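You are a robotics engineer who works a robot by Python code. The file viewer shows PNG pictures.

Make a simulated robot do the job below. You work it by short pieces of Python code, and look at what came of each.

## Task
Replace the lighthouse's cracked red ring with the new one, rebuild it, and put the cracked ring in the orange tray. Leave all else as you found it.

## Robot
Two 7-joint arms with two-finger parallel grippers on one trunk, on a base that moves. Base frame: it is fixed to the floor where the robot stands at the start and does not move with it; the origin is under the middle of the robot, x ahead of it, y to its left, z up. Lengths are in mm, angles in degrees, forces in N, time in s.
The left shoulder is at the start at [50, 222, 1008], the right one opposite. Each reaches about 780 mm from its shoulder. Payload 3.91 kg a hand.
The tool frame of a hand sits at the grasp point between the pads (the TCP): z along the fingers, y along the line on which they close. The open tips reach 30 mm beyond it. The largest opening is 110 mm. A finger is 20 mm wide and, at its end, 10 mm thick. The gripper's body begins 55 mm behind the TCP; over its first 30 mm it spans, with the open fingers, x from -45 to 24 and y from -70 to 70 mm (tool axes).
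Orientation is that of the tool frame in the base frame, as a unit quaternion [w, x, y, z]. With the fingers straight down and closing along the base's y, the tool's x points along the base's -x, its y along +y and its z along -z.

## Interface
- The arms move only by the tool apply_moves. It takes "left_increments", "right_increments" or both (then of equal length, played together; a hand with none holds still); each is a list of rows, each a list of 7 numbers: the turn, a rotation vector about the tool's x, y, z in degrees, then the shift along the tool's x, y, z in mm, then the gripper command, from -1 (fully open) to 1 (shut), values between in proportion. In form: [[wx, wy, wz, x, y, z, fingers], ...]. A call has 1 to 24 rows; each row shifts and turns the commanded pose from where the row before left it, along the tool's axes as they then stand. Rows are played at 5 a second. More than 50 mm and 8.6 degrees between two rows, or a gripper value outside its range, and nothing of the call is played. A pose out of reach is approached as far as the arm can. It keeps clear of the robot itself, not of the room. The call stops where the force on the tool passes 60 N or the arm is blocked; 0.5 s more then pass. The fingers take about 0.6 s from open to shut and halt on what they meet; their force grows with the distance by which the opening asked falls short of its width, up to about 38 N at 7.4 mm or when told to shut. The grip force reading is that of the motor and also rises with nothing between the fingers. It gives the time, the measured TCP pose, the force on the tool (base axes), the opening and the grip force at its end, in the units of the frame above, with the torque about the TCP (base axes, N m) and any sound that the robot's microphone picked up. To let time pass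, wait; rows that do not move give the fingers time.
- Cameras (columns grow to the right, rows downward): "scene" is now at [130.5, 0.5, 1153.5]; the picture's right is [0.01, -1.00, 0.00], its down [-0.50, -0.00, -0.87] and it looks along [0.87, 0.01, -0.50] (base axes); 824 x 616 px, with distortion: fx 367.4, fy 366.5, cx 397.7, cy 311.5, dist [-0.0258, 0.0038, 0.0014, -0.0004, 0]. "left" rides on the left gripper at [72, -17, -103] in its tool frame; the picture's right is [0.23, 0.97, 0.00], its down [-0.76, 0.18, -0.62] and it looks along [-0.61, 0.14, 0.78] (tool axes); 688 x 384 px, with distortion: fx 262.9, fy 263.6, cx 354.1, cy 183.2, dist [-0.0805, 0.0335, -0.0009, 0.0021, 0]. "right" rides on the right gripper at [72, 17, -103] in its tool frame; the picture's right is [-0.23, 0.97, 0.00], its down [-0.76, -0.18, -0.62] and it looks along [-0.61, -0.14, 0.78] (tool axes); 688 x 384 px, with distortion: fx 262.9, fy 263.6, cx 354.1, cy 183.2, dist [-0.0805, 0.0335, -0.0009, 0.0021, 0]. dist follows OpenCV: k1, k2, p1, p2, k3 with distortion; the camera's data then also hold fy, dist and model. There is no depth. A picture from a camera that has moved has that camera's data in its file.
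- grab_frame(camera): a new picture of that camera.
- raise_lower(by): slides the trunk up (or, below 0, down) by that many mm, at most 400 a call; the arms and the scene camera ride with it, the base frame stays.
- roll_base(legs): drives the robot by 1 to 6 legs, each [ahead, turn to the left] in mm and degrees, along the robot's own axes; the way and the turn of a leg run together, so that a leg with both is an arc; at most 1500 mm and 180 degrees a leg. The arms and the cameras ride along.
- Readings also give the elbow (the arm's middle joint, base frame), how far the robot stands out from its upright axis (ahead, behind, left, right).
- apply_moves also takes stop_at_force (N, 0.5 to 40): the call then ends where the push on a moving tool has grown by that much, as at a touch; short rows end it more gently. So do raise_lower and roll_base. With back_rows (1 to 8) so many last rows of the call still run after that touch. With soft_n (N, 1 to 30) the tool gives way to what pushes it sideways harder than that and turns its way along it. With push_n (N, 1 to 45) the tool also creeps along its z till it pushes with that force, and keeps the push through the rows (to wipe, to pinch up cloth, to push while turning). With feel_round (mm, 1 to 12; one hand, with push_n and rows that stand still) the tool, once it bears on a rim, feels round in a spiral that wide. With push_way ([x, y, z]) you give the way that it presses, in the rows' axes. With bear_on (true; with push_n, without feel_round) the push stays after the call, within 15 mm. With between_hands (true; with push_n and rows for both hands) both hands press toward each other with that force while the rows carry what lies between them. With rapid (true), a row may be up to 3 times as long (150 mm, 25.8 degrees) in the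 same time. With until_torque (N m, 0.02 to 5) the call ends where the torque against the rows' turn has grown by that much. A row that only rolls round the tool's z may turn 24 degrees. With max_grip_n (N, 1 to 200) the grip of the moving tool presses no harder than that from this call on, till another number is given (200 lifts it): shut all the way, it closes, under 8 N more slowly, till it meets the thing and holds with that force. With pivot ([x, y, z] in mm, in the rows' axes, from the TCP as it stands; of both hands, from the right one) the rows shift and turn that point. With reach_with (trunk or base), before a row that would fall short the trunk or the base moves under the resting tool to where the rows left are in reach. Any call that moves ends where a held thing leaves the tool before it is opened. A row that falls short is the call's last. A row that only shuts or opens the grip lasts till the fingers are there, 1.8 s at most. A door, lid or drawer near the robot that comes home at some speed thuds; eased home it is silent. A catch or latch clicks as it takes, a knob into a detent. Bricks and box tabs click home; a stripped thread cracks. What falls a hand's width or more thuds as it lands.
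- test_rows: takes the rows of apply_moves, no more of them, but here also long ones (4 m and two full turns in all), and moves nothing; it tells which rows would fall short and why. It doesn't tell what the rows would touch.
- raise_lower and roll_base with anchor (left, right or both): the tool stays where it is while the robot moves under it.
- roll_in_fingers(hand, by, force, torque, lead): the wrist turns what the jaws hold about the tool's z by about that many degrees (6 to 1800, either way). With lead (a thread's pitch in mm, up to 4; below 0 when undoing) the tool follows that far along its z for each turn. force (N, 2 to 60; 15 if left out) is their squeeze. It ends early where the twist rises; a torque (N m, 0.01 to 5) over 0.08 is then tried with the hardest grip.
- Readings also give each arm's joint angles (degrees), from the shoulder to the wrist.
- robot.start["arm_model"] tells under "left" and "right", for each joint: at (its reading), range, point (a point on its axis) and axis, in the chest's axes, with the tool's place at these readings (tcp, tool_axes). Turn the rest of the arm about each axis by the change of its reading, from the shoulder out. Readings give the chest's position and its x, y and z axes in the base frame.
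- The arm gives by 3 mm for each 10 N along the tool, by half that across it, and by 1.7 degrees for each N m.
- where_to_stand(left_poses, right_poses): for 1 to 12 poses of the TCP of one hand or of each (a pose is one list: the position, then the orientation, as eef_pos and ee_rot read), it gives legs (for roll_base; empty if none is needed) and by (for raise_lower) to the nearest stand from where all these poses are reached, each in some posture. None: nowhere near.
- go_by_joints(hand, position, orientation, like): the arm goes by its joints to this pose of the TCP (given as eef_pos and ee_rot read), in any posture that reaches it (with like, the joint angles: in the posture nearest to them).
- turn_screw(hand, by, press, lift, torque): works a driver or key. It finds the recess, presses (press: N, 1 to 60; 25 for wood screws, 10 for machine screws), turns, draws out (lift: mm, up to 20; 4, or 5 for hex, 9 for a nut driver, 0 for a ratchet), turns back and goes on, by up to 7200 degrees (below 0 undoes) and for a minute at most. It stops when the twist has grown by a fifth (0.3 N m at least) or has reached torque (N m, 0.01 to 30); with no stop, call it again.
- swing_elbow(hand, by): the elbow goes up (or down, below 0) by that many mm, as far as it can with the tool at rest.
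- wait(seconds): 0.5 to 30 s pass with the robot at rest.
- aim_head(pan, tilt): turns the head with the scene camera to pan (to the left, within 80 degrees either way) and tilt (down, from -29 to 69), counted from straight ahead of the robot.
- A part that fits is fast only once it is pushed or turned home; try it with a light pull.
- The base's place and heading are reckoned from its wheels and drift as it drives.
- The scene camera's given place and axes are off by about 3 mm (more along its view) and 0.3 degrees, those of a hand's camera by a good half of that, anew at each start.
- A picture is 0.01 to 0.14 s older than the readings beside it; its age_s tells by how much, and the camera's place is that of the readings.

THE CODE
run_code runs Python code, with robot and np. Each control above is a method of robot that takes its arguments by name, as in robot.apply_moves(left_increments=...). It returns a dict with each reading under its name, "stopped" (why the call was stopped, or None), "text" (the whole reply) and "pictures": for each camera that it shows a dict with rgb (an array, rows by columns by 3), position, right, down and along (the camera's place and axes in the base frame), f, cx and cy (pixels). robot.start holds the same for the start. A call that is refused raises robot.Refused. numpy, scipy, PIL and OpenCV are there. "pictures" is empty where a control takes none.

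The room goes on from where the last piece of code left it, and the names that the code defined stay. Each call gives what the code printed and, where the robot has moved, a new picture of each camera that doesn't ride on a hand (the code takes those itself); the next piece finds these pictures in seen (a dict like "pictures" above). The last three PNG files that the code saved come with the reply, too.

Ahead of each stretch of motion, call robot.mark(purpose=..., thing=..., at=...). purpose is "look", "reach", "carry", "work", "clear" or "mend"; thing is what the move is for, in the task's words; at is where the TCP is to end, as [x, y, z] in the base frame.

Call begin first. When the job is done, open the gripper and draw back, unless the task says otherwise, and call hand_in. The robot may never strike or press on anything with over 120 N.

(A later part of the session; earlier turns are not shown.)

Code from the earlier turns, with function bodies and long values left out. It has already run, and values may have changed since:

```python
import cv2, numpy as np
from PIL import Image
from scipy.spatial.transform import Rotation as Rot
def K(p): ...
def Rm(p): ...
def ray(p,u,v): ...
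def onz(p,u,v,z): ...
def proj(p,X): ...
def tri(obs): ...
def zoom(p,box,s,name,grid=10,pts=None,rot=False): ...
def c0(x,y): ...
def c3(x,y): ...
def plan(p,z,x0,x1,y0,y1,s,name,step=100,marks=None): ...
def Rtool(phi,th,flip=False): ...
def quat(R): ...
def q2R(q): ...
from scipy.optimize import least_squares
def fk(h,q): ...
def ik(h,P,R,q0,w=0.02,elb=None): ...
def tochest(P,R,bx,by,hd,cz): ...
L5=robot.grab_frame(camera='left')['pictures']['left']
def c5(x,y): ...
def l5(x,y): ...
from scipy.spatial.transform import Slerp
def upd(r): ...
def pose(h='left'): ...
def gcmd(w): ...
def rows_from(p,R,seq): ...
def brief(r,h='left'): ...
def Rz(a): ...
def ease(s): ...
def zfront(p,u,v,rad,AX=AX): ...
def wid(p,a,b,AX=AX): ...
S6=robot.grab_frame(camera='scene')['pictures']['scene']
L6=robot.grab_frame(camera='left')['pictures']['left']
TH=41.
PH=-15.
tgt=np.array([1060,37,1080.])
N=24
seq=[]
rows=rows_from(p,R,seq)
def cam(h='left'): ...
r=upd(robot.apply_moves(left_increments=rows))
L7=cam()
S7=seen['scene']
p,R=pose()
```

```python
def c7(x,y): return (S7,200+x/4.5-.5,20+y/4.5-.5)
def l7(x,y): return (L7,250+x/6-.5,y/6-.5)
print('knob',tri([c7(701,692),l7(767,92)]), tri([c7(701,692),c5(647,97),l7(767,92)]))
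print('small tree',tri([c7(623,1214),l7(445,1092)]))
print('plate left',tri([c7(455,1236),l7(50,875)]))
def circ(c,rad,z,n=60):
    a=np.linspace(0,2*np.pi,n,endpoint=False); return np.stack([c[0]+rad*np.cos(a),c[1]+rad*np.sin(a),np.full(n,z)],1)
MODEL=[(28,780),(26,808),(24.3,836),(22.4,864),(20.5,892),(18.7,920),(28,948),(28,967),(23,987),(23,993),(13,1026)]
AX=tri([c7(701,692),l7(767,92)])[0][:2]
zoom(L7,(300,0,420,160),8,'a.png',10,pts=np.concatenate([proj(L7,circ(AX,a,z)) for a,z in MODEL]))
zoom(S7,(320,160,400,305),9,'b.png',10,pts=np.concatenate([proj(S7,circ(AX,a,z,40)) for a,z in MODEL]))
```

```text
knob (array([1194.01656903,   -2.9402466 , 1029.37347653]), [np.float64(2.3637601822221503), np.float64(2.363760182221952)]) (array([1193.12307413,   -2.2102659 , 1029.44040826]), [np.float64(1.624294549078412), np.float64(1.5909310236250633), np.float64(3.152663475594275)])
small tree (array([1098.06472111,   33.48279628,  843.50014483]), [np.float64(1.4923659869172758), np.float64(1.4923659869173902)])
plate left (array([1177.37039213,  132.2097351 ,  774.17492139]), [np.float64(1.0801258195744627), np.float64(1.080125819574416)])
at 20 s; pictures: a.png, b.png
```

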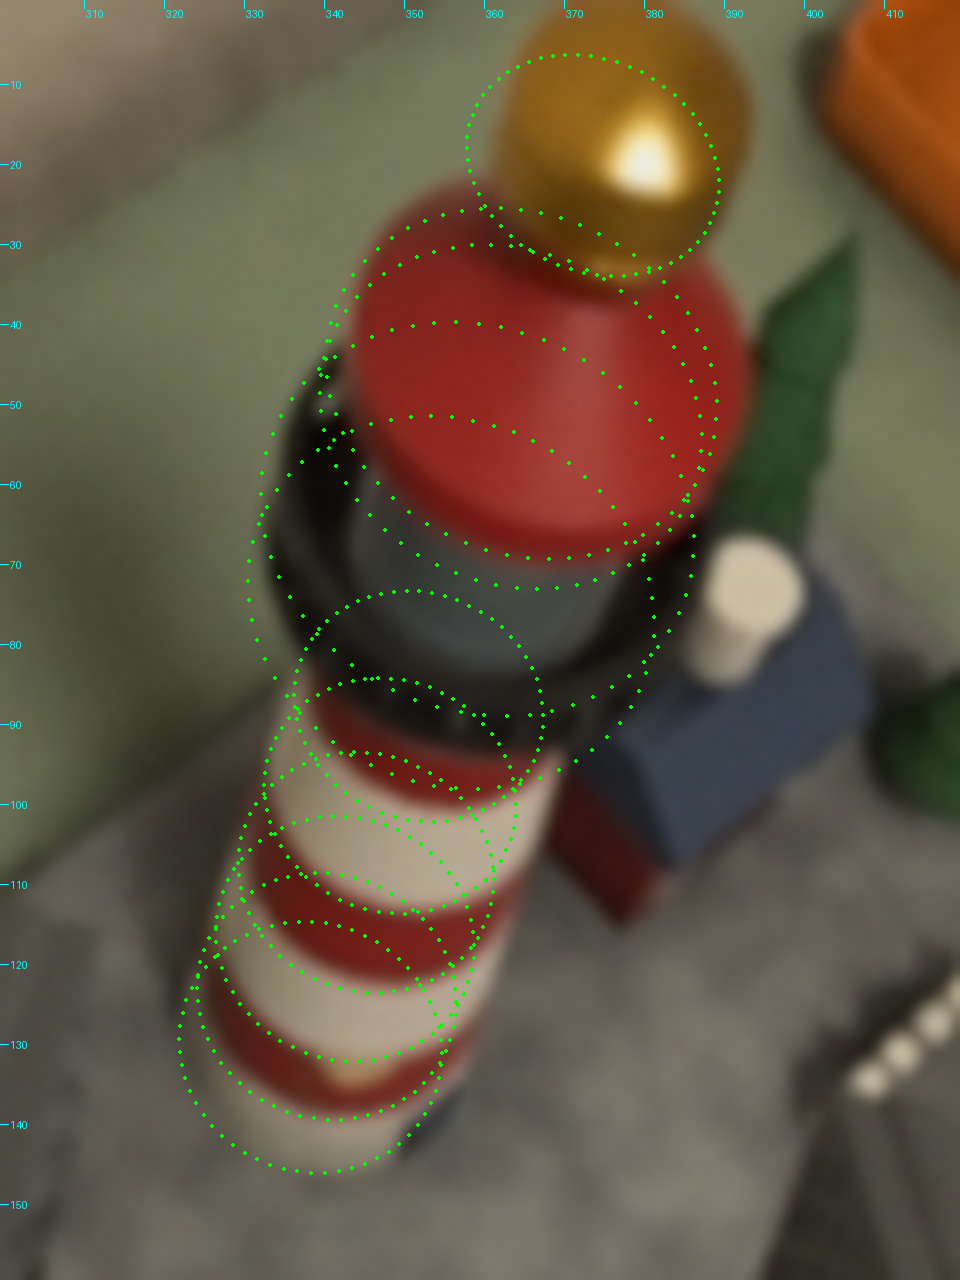

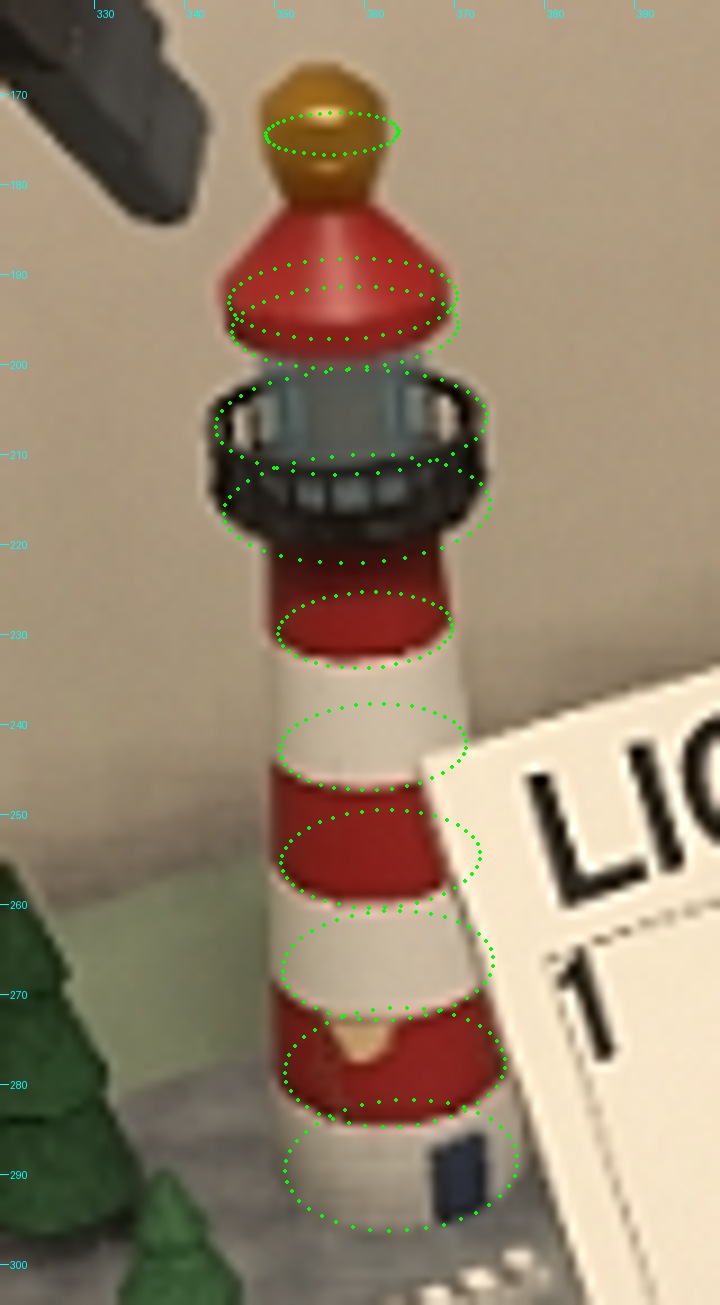

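```python
CT=np.array([72,-17,-103.])
for L in (L5,L6,L7): print(L['position'],L['along'])
p,R=pose()
RC=R.T@Rm(L7)
zc=-CT/np.linalg.norm(CT)
def camtool(L):
    U,_,Vt=np.linalg.svd(Rm(L)@RC.T); Rr=U@Vt
    return np.array(L['position'])-Rr@CT, Rr
for L in (L5,L6,L7): print(camtool(L)[0].round(2), Rot.from_matrix(camtool(L)[1]).as_euler('xyz',degrees=True).round(2))
def TC(L):
    q=dict(L); q['position']=CT; q['right'],q['down'],q['along']=RC.T; return q
def fingerpts(w):
    P=[]
    for s in (-1,1):
        for x in (-10,10):
            for z in np.arange(-30,31,3): P.append((x,s*w/2,z))
        for x in np.arange(-10,11,2.5): P.append((x,s*w/2,30)); P.append((x,s*(w/2+10),30))
    return np.array(P,float)
zoom(TC(L7),(230,90,480,250),6,'a.png',10,pts=proj(TC(L7),fingerpts(50.1)))
zoom(TC(L6),(170,80,560,270),4,'b.png',20,pts=proj(TC(L6),fingerpts(110)))
```

```text
[ 736.4  -15.  1329. ] [ 0.6222 -0.03   -0.7823]
[ 734.9  -15.4 1223.8] [ 0.6236 -0.029  -0.7812]
[1036.8   61.7 1201.3] [ 0.1488 -0.1871 -0.971 ]
[ 810.3   -18.57 1226.  ] [-1.7988e+02  3.0000e-02  1.6413e+02]
[ 808.98  -18.84 1120.93] [-1.7998e+02  1.1000e-01  1.6412e+02]
[1061.81   37.48 1079.36] [-179.89  -48.98  -15.2 ]
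at 20 s; pictures: a.png, b.png
```

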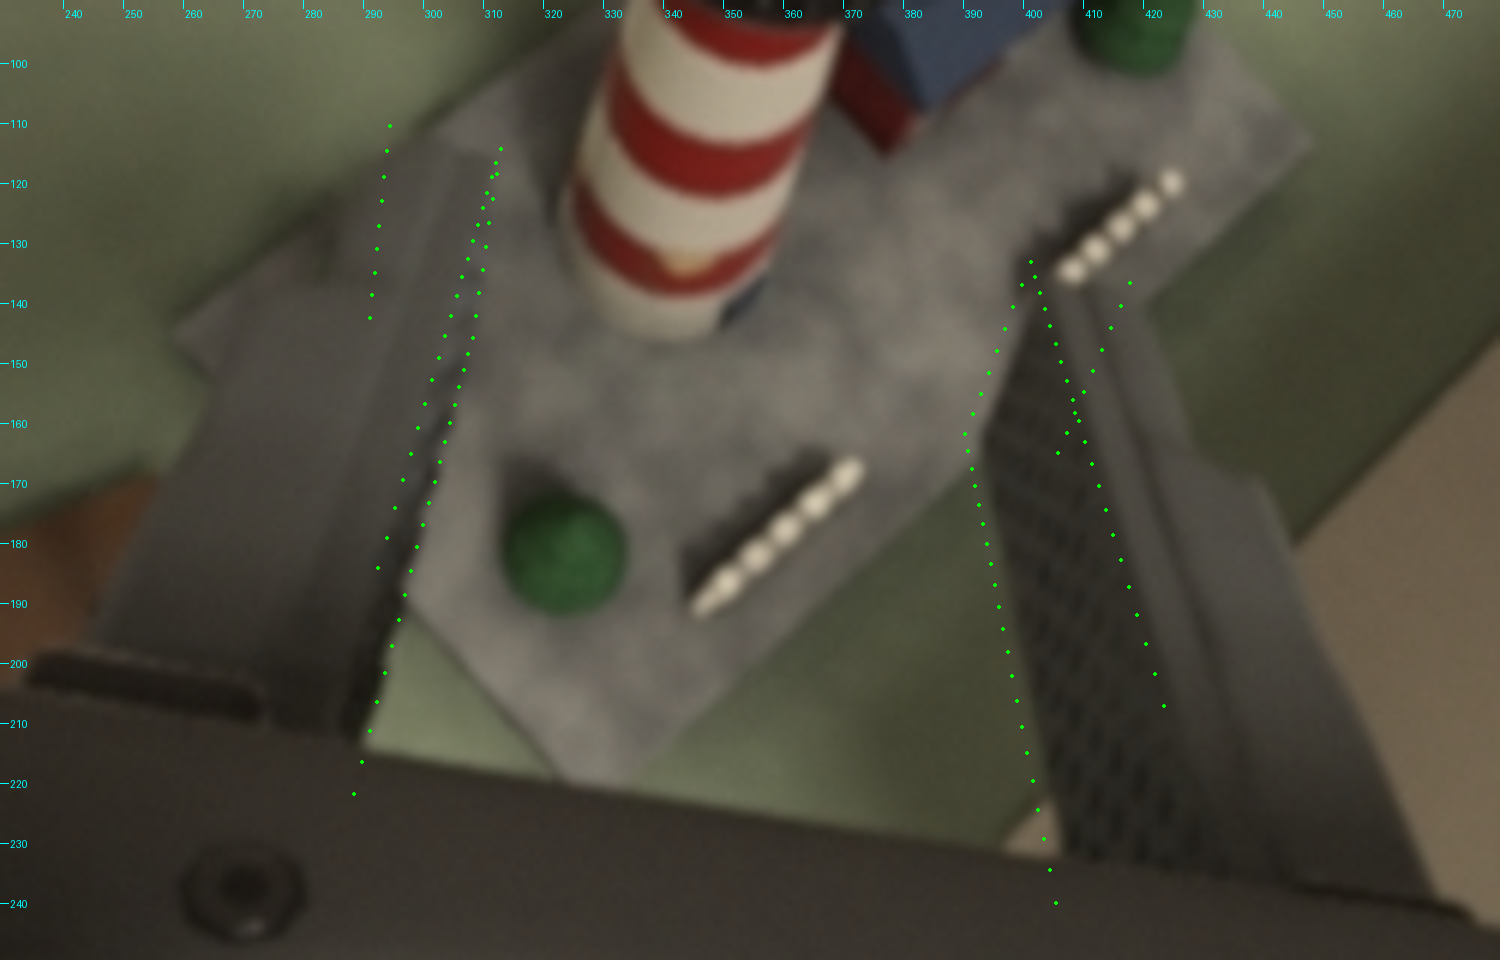

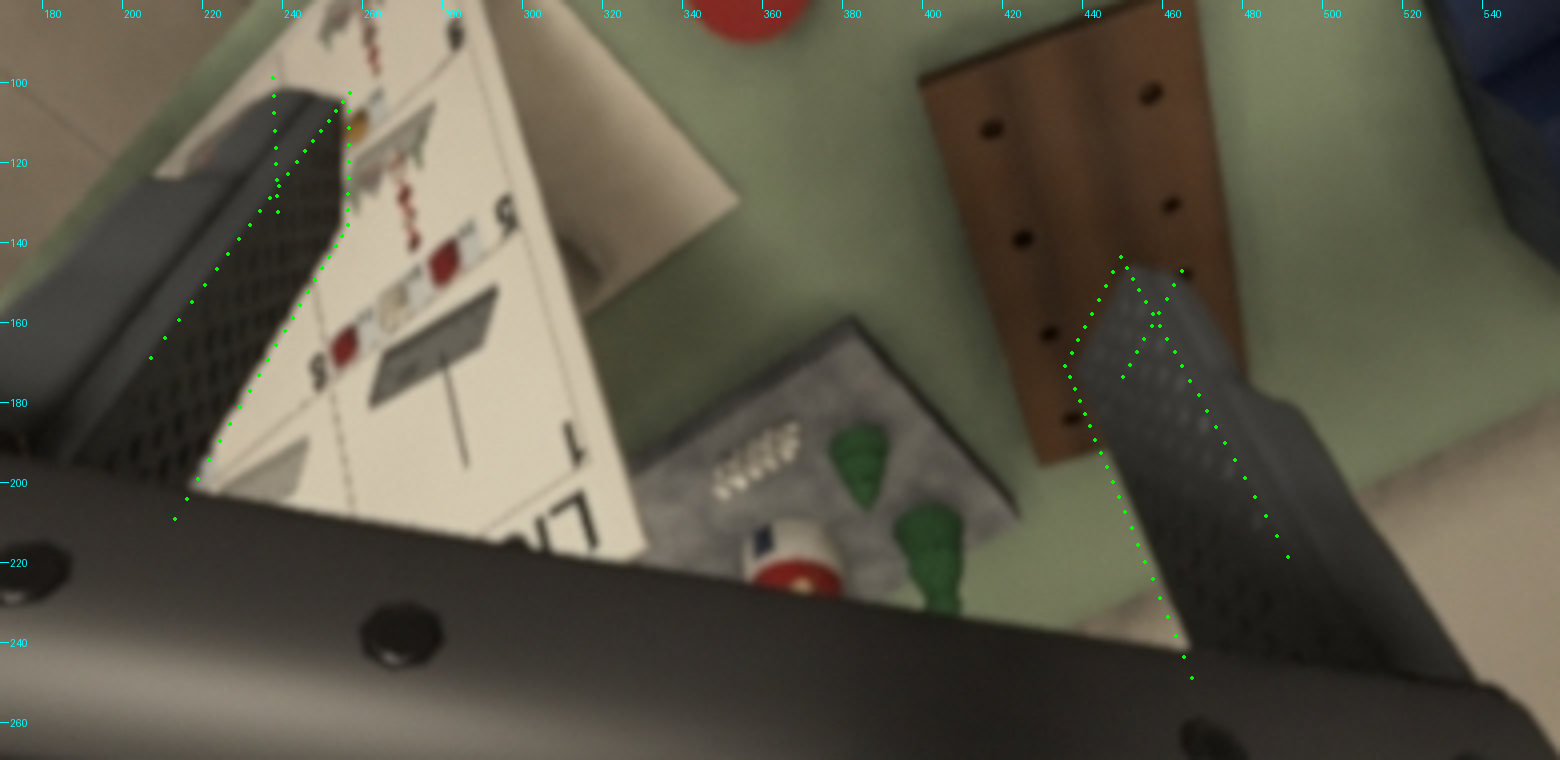

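```python
SS=20.
CMD={'p':np.array([1061.8,37.2,1079.4]),'R':Rtool(PH,TH),'g':gcmd(50)}
def tcp_for(G,phi=PH,th=TH,s=SS): 
    R=Rtool(phi,th); return np.array(G,float)-s*R[:,2],R
def gpt(s=SS): return CMD['p']+s*CMD['R'][:,2]
def play(seq,**kw):
    for i in range(0,len(seq),24):
        part=seq[i:i+24]
        r=upd(robot.apply_moves(left_increments=rows_from(CMD['p'],CMD['R'],part),**kw))
        if r['stopped']:
            CMD['p'],CMD['R']=pose(); CMD['g']=part[-1][2]; brief(r); return r
        CMD['p'],CMD['R'],CMD['g']=np.array(part[-1][0],float),part[-1][1],part[-1][2]
    brief(r); print('   cmd',CMD['p'].round(1),'read-cmd',(pose()[0]-CMD['p']).round(1)); return r
def line(P,R=None,n=5,g=None,smooth=True,frm=None):
    p0,R0,g0=frm if frm is not None else (CMD['p'],CMD['R'],CMD['g'])
    R=R0 if R is None else R; g=g0 if g is None else g
    sl=Slerp([0,1],Rot.from_matrix([R0,R])); out=[]
    for i in range(1,n+1):
        s=i/n; e=(0.35*s+0.65*ease(s)) if smooth else s
        out.append((p0+(np.array(P)-p0)*e,sl(min(e,1)).as_matrix(),g0+(g-g0)*s))
    return out
def look():
    L=cam(); pc,Rc=camtool(L); print('   cam-cmd',(pc-CMD['p']).round(1),np.degrees(Rot.from_matrix(Rc@CMD['R'].T).as_rotvec()).round(2))
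    q=dict(L); q['raw']=(L['position'],Rm(L)); q['position']=CMD['p']+CMD['R']@CT; q['right'],q['down'],q['along']=(CMD['R']@RC).T
    return q
kn=onz(*l7(767,92),1029); print(kn)
P,R=tcp_for([kn[0],kn[1],1030])
r=play(line(P-40*R[:,2]+[0,0,0],R,n=5))
L8=look(); zoom(L8,(260,30,460,230),6,'a.png',10)
```

```text
[1196.30869125   -5.42263034 1029.        ]
t 21.4 stop None P [1153.2, 6.9, 1069.2] phi,th,roll [-15.3   41.24   0.22] F [-0.1, 0.7, 0.5] M [0.02, -0.02, 0.0] w 50.1 gf 0.0
   q [101.7, 42.4, -91.9, 69.3, 70.9, -56.0, -146.0] elb [795.1, 222.3, 1148.3] chest z 1101.8 ["left joints allow a turn about the tool's z of: [30.0, -330.0]"]
   cmd [1152.6    6.3 1069.4] read-cmd [ 0.6  0.6 -0.2]
   cam-cmd [ 1.1  0.2 -0.1] [-0.08  0.13  0.06]
at 21 s; pictures: scene, a.png
```

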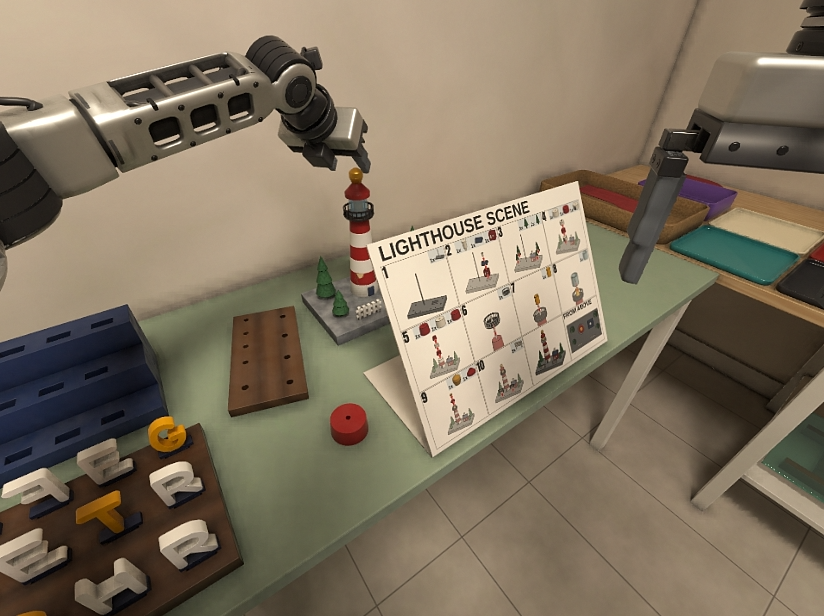

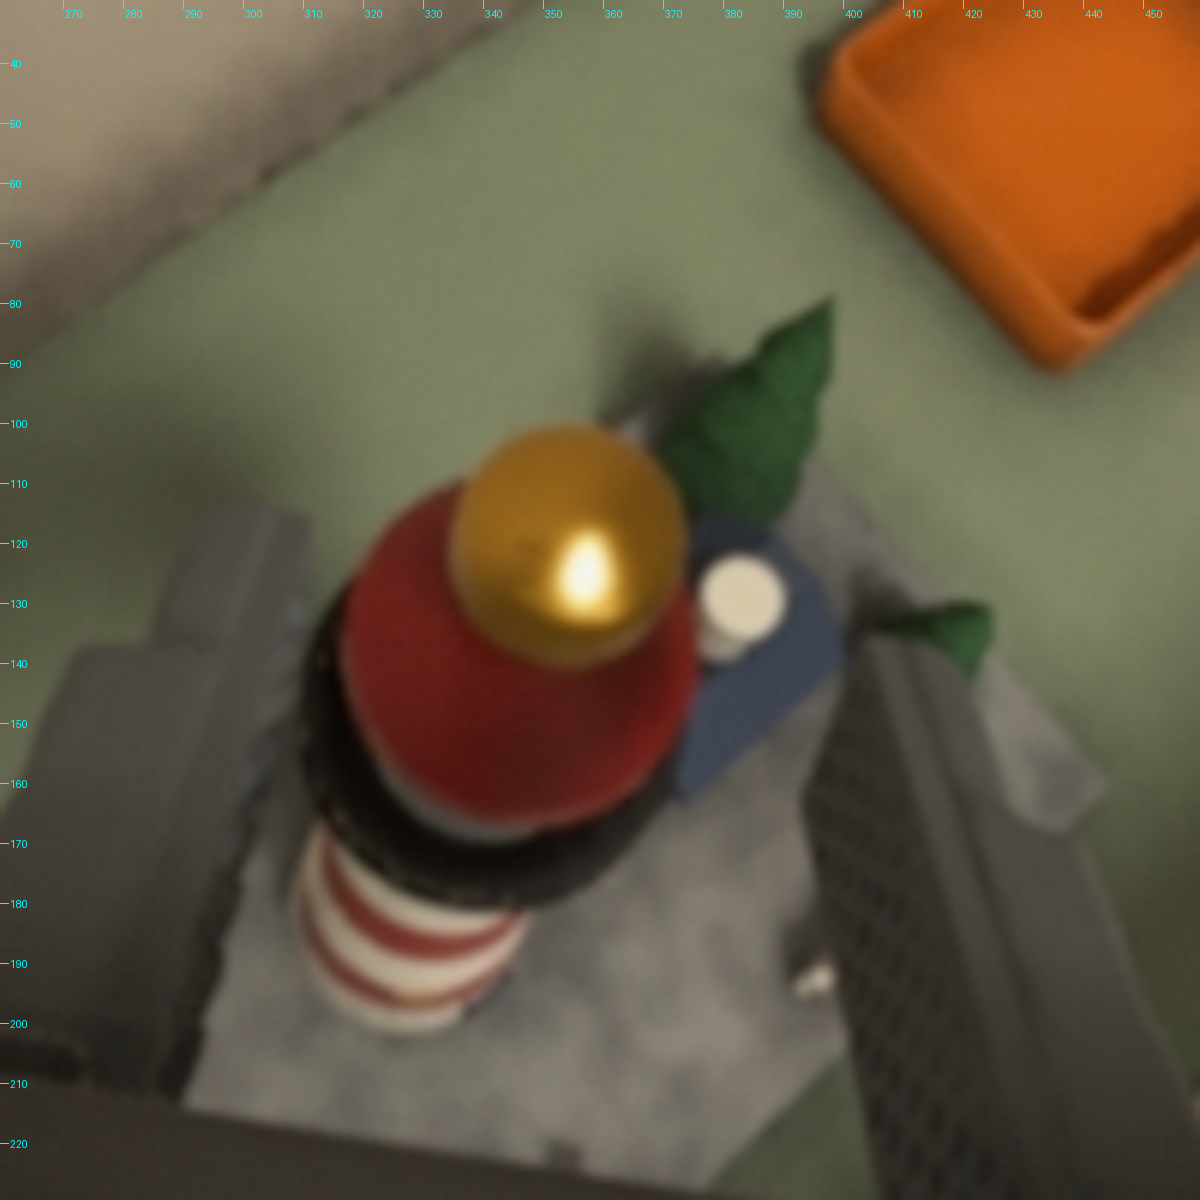

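```python
from scipy.ndimage import map_coordinates, gaussian_filter1d
def edges(p,c,rad,z,arcs=((0,360),),k=3.,n=90,thr=4.):
    img=p['rgb'].astype(float); out=[]
    for a0,a1 in arcs:
        a=np.radians(np.arange(a0,a1,360/n))
        f=lambda rr:proj(p,np.stack([c[0]+rr*np.cos(a),c[1]+rr*np.sin(a),np.full(len(a),z)],1))
        u=f(rad); a+=1e-3; t=f(rad)-u; a-=1e-3
        nrm=np.stack([t[:,1],-t[:,0]],1); nrm/=np.linalg.norm(nrm,axis=1)[:,None]
        ss=np.arange(-k-1,k+1.01,.25)
        for ui,ni in zip(u,nrm):
            q=ui+ss[:,None]*ni
            if q.min()<1 or q[:,0].max()>img.shape[1]-2 or q[:,1].max()>img.shape[0]-2: continue
            pr=np.stack([map_coordinates(img[...,ch],[q[:,1],q[:,0]],order=1) for ch in range(3)],1)
            pr=255*(pr/255)**1.0
            g=np.linalg.norm(gaussian_filter1d(pr,2.5,axis=0,order=1,mode='nearest'),axis=1)*4
            i=np.argmax(g[4:-4])+4
            if g[i]<thr or g[i]<g[i-1] or g[i]<g[i+1]: continue
            d=(g[i-1]-g[i+1])/(2*(g[i-1]-2*g[i]+g[i+1])-1e-9)
            out.append(ui+(ss[i]+d*.25)*ni)
    return np.array(out)
def backz(p,uv,z):
    x=cv2.undistortPointsIter(np.array(uv,float).reshape(-1,1,2),K(p),np.array(p['dist'],float),None,None,(3,30,1e-9))[:,0]
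    d=np.c_[x,np.ones(len(x))]@Rm(p).T; o=np.array(p['position'],float)
    return o+d*((z-o[2])/d[:,2])[:,None]
def fitc(views,c,rad,z,freez=False,freer=True,k=3.,thr=4.,it=3,quiet=False):
    x=np.array([c[0],c[1],rad,z],float)
    for j in range(it):
        E=[edges(p,x[:2],x[2],x[3],arcs,k=k if j==0 else min(k,2),thr=thr) for p,arcs in views]
        idx=[0,1]+([2] if freer else [])+([3] if freez else [])
        def f(y):
            xx=x.copy();xx[idx]=y
            return np.concatenate([np.linalg.norm(backz(p,e,xx[3])[:,:2]-xx[:2],axis=1)-xx[2] for (p,_),e in zip(views,E)])
        s=least_squares(f,x[idx],loss='cauchy',f_scale=.3); x[idx]=s.x
    if not quiet: print('fit x,y,r,z',x.round(2),'n',len(s.fun),'med',np.median(abs(s.fun)).round(2))
    return x,E
def relook(L,p,R):
    q=dict(L); q['position']=p+R@CT; q['right'],q['down'],q['along']=(R@RC).T; return q
L7c=relook(L7,np.array([1061.8,37.2,1079.4]),Rtool(PH,TH))
def z8(x,y): return (L8,260+x/6-.5,30+y/6-.5)
print('knob',tri([(L7c,)+l7(767,92)[1:],z8(569,546)]))
x,E=fitc([(L8,((40,280),)),(L7c,((50,130),(230,300)))],[1195.5,-5.4],23,994,freez=True)
xk,Ek=fitc([(L8,((0,360),))],[1195.5,-5.4],12.5,1029)
for rr,zz in ((28,780),(26,808),(24.3,836),(22.4,864),(20.5,892),(18.7,920)):
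    fitc([(L7c,((95,225),))]+([(L8,((110,220),))] if zz<900 else []),[1195.5,-5.4],rr,zz,k=2,freer=False)
zoom(L8,(290,80,400,210),8,'a.png',10,pts=np.concatenate([E[0],Ek[0]]))
zoom(L7,(300,0,420,160),8,'b.png',10,pts=np.concatenate([E[1]]+[proj(L7c,circ(x[:2],a,z)) for a,z in MODEL[:8]]))
```

```text
knob (array([1193.00203612,   -4.47204402, 1032.64777551]), [np.float64(0.3838551885865734), np.float64(0.3838551885865057)])
fit x,y,r,z [1192.04   -4.27   22.95 1001.16] n 92 med 0.29
fit x,y,r,z [1194.71   -5.98   13.85 1029.  ] n 74 med 0.41
fit x,y,r,z [1194.15   -6.52   28.    780.  ] n 54 med 0.82
fit x,y,r,z [1194.93   -5.47   26.    808.  ] n 52 med 0.33
fit x,y,r,z [1193.01   -5.22   24.3   836.  ] n 60 med 0.2
fit x,y,r,z [1195.07   -6.05   22.4   864.  ] n 61 med 0.54
fit x,y,r,z [1193.57   -5.13   20.5   892.  ] n 58 med 0.38
fit x,y,r,z [1196.     -6.24   18.7   920.  ] n 33 med 0.12
at 21 s; pictures: a.png, b.png
```

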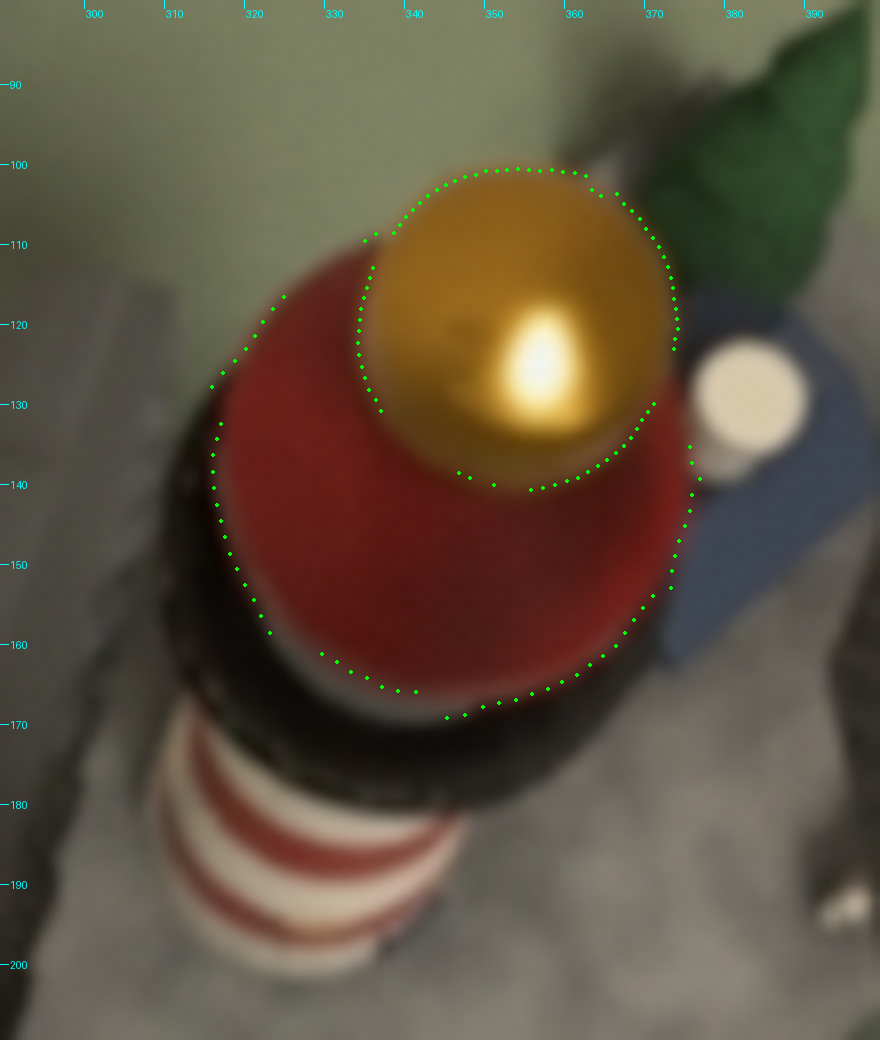

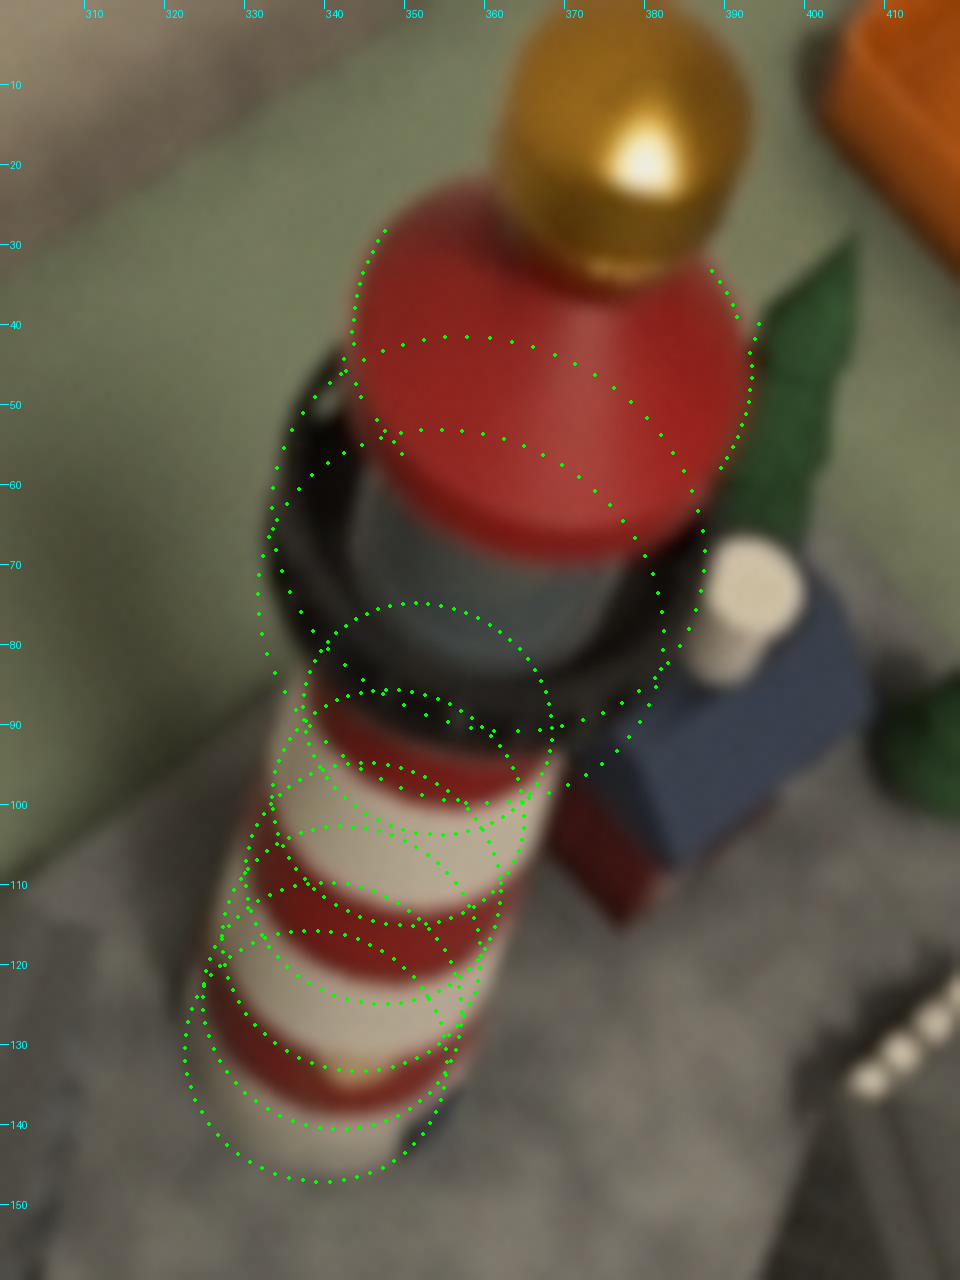

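```python
S8=robot.grab_frame(camera='scene')['pictures']['scene']
def fingerbox(w):
    P=[]
    for s in (-1,1):
        for x in (-10,10):
            for y in (w/2,w/2+10):
                for z in np.arange(6,31,4): P.append((x,s*y,z))
    return np.array(P,float)
W=CMD['p']+fingerbox(50.1)@CMD['R'].T
zoom(S8,(310,130,390,235),13,'a.png',5,pts=proj(S8,W))
zoom(S8,(310,130,390,235),13,'b.png',5)
print(S8['position'],S7['position'],S6['position'],S8['along'],S7['along'],S6['along'])
```

```text
[ 538.7 -100.  1234. ] [ 538.7  -99.9 1233.2] [ 538.6 -100.  1234.4] [ 0.7865  0.0289 -0.617 ] [ 0.7865  0.0288 -0.6169] [ 0.7865  0.0289 -0.6169]
at 21 s; pictures: a.png, b.png
```

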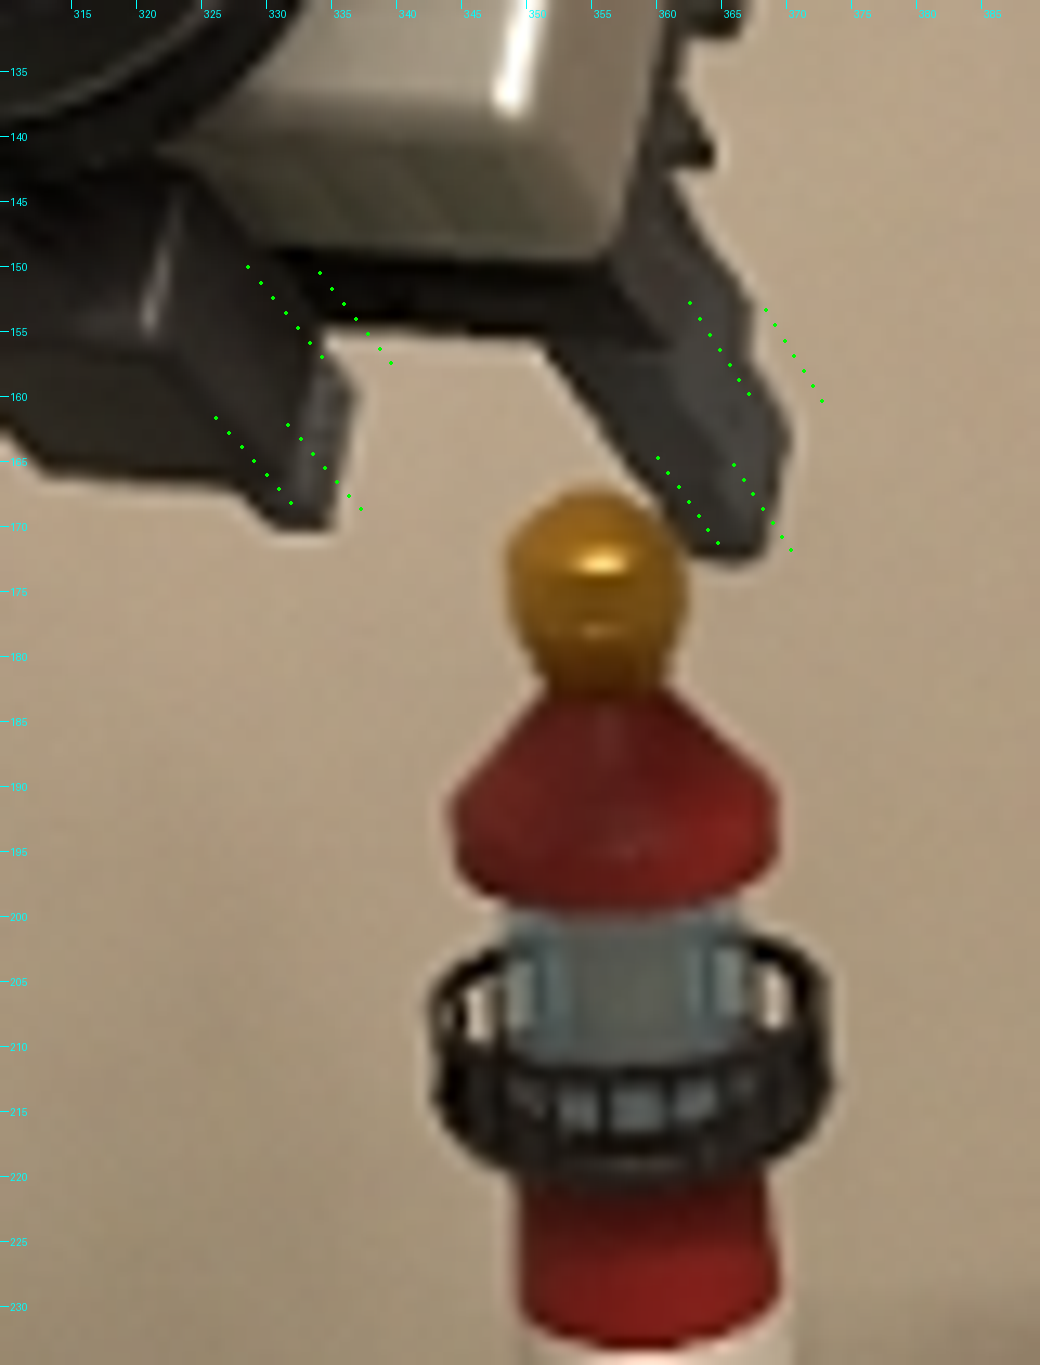

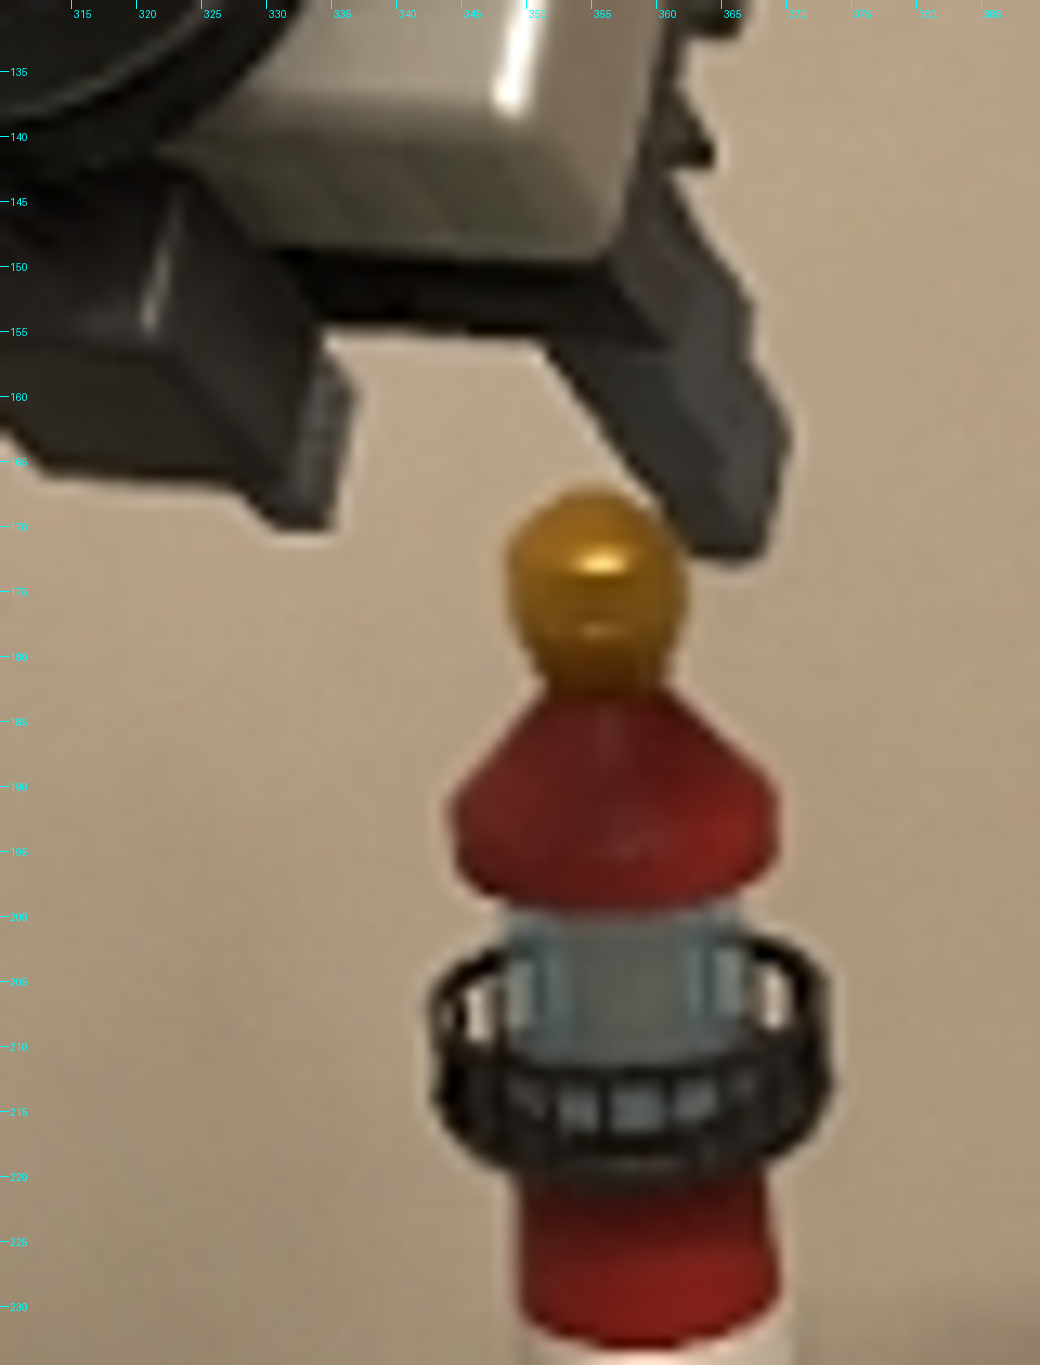

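```python
def fixS(S):
    q=dict(S); q['position']=np.array(S['position'])+[0.5,-4.5,2.5]; return q
def scene(): return fixS(robot.grab_frame(camera='scene')['pictures']['scene'])
AX=np.array([1193.3,-5.0])
P,R=tcp_for([*AX,1033])
robot.mark(purpose='reach',thing='gold knob of the lighthouse',at=[float(a) for a in P])
r=play(line(P,R,n=4,g=gcmd(40)))
L9=look(); 
xk,Ek=fitc([(L9,((0,360),))],AX,13.2,1032)
zoom(L9,(270,90,440,240),7,'a.png',10,pts=np.concatenate([Ek[0],proj(L9,CMD['p']+fingerpts(40)@CMD['R'].T)]))
S9=scene(); zoom(S9,(320,130,400,235),10,'b.png',5,pts=proj(S9,CMD['p']+fingerbox(40)@CMD['R'].T))
```

```text
t 22.9 stop None P [1180.5, -0.5, 1045.4] phi,th,roll [-15.17  41.25   0.11] F [0.8, -0.1, -0.2] M [-0.02, 0.01, -0.02] w 40.0 gf 0.0
   q [98.2, 37.3, -91.4, 59.6, 71.8, -52.1, -150.2] elb [805.7, 202.1, 1137.9] chest z 1101.8 ["left joints allow a turn about the tool's z of: [20.0, -360.0]"]
   cmd [ 1.1787e+03 -1.1000e+00  1.0461e+03] read-cmd [ 1.8  0.6 -0.7]
   cam-cmd [ 1.3 -0.1 -1.6] [ 0.05  0.29 -0.04]
fit x,y,r,z [1192.93   -5.52   13.79 1032.  ] n 81 med 0.35
at 23 s; pictures: scene, a.png, b.png
```

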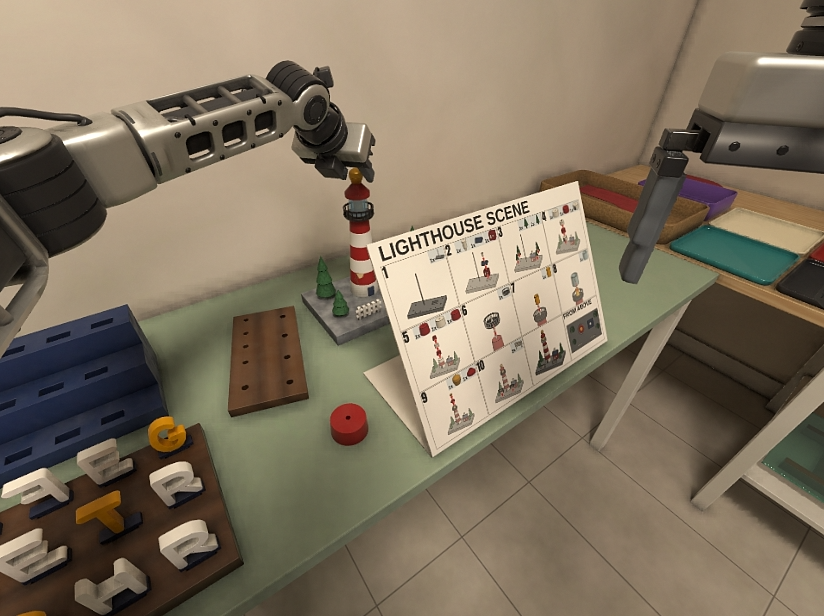

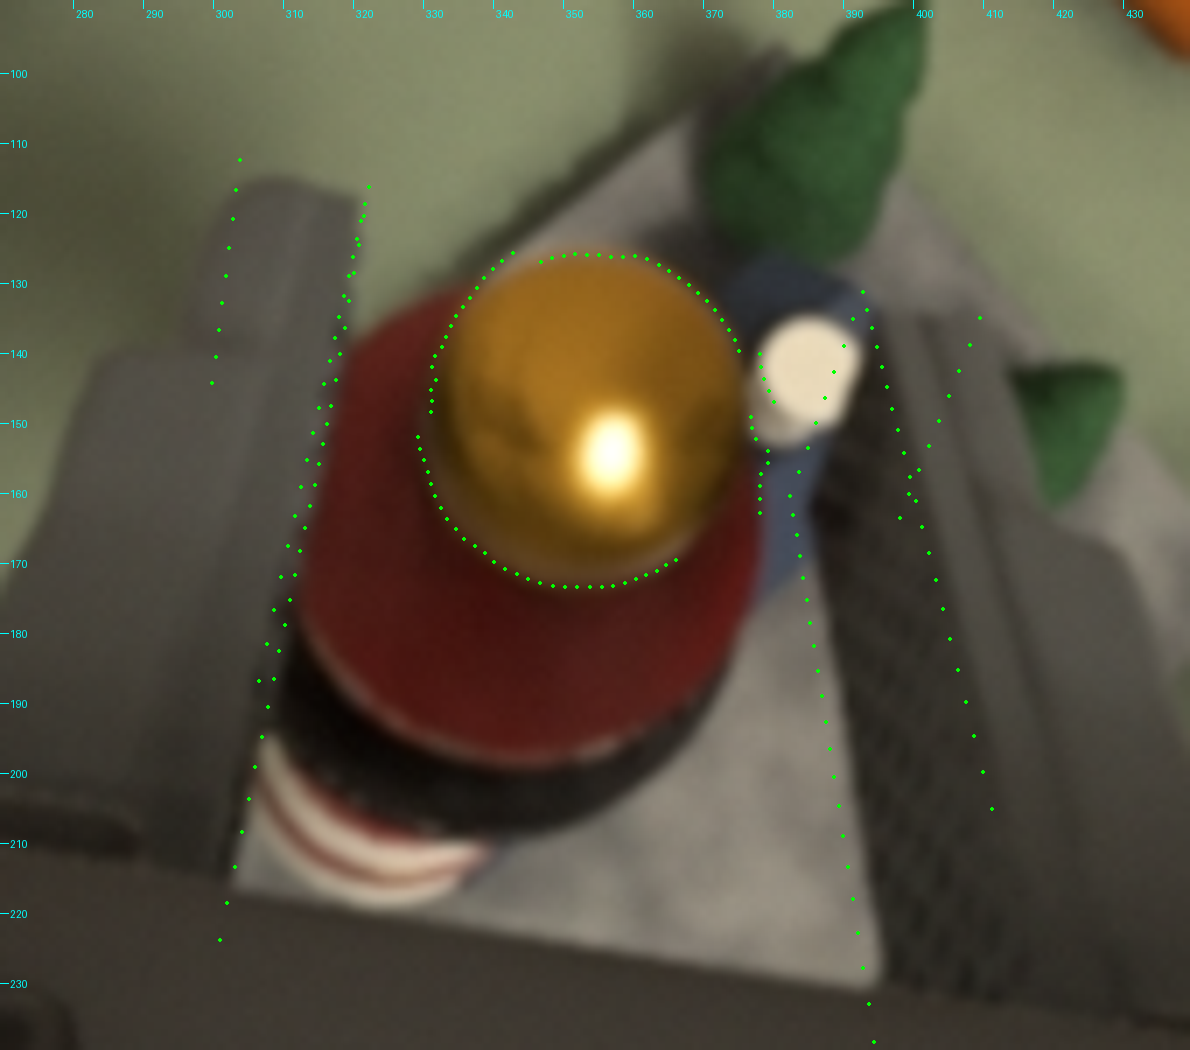

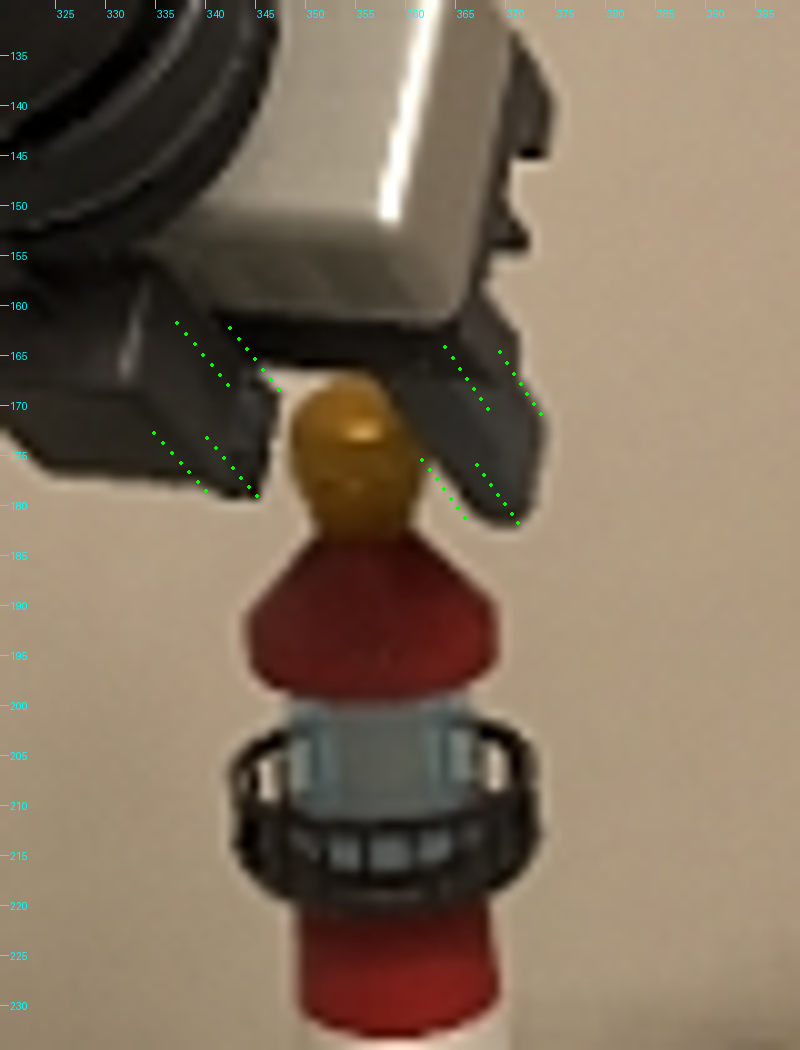

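```python
def hold(g,n=1): return [(CMD['p'].copy(),CMD['R'],g)]*n
r=play(hold(1.0),max_grip_n=15)
L10=look()
robot.mark(purpose='work',thing='gold knob of the lighthouse',at=[float(a) for a in CMD['p']+[0,0,24]])
r=play(line(CMD['p']+[0,0,24],n=6),stop_at_force=3)
L11=look()
im=np.concatenate([L['rgb'][90:240,270:440] for L in (L10,L11)],1)
Image.fromarray(im).resize((340*5,150*5),Image.BICUBIC).save('a.png')
S11=scene(); zoom(S11,(300,130,410,350),6,'b.png',10)
```

```text
t 24.0 stop None P [1177.8, -0.0, 1044.6] phi,th,roll [-15.17  41.25   0.11] F [1.3, 1.1, 0.3] M [0.04, -0.01, 0.01] w 23.7 gf 12.0
   q [98.3, 37.3, -91.3, 59.6, 71.8, -52.2, -150.3] elb [804.6, 202.2, 1134.6] chest z 1101.8 ["left joints allow a turn about the tool's z of: [20.0, -360.0]"]
   cmd [ 1.1787e+03 -1.1000e+00  1.0461e+03] read-cmd [-0.9  1.1 -1.5]
   cam-cmd [ 0.4  1.4 -0.2] [0.09 0.3  0.02]
t 25.1 stop stopped in row 3 (left hand): the force on the tool changed by as much as was asked; the commanded pose now lies on the row's line, as far along as the tool got P [1177.8, -0.0, 1045.0] phi,th,roll [-15.14  41.     0.08] F [1.5, 0.0, 0.0] M [0.0, -0.03, -0.03] w 23.6 gf 12.4
   q [98.2, 37.5, -91.1, 59.8, 71.6, -52.3, -150.2] elb [805.0, 198.0, 1136.1] chest z 1101.9 ["left joints allow a turn about the tool's z of: [20.0, -360.0]", "stopped in row 3 (left hand): the force on the tool changed by as much as was asked; the commanded pose now lies on the row's line, as far along as the tool got"]
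   cam-cmd [1.3 0.3 1.3] [0.14 0.18 0.08]
at 25 s; pictures: scene, a.png, b.png
```

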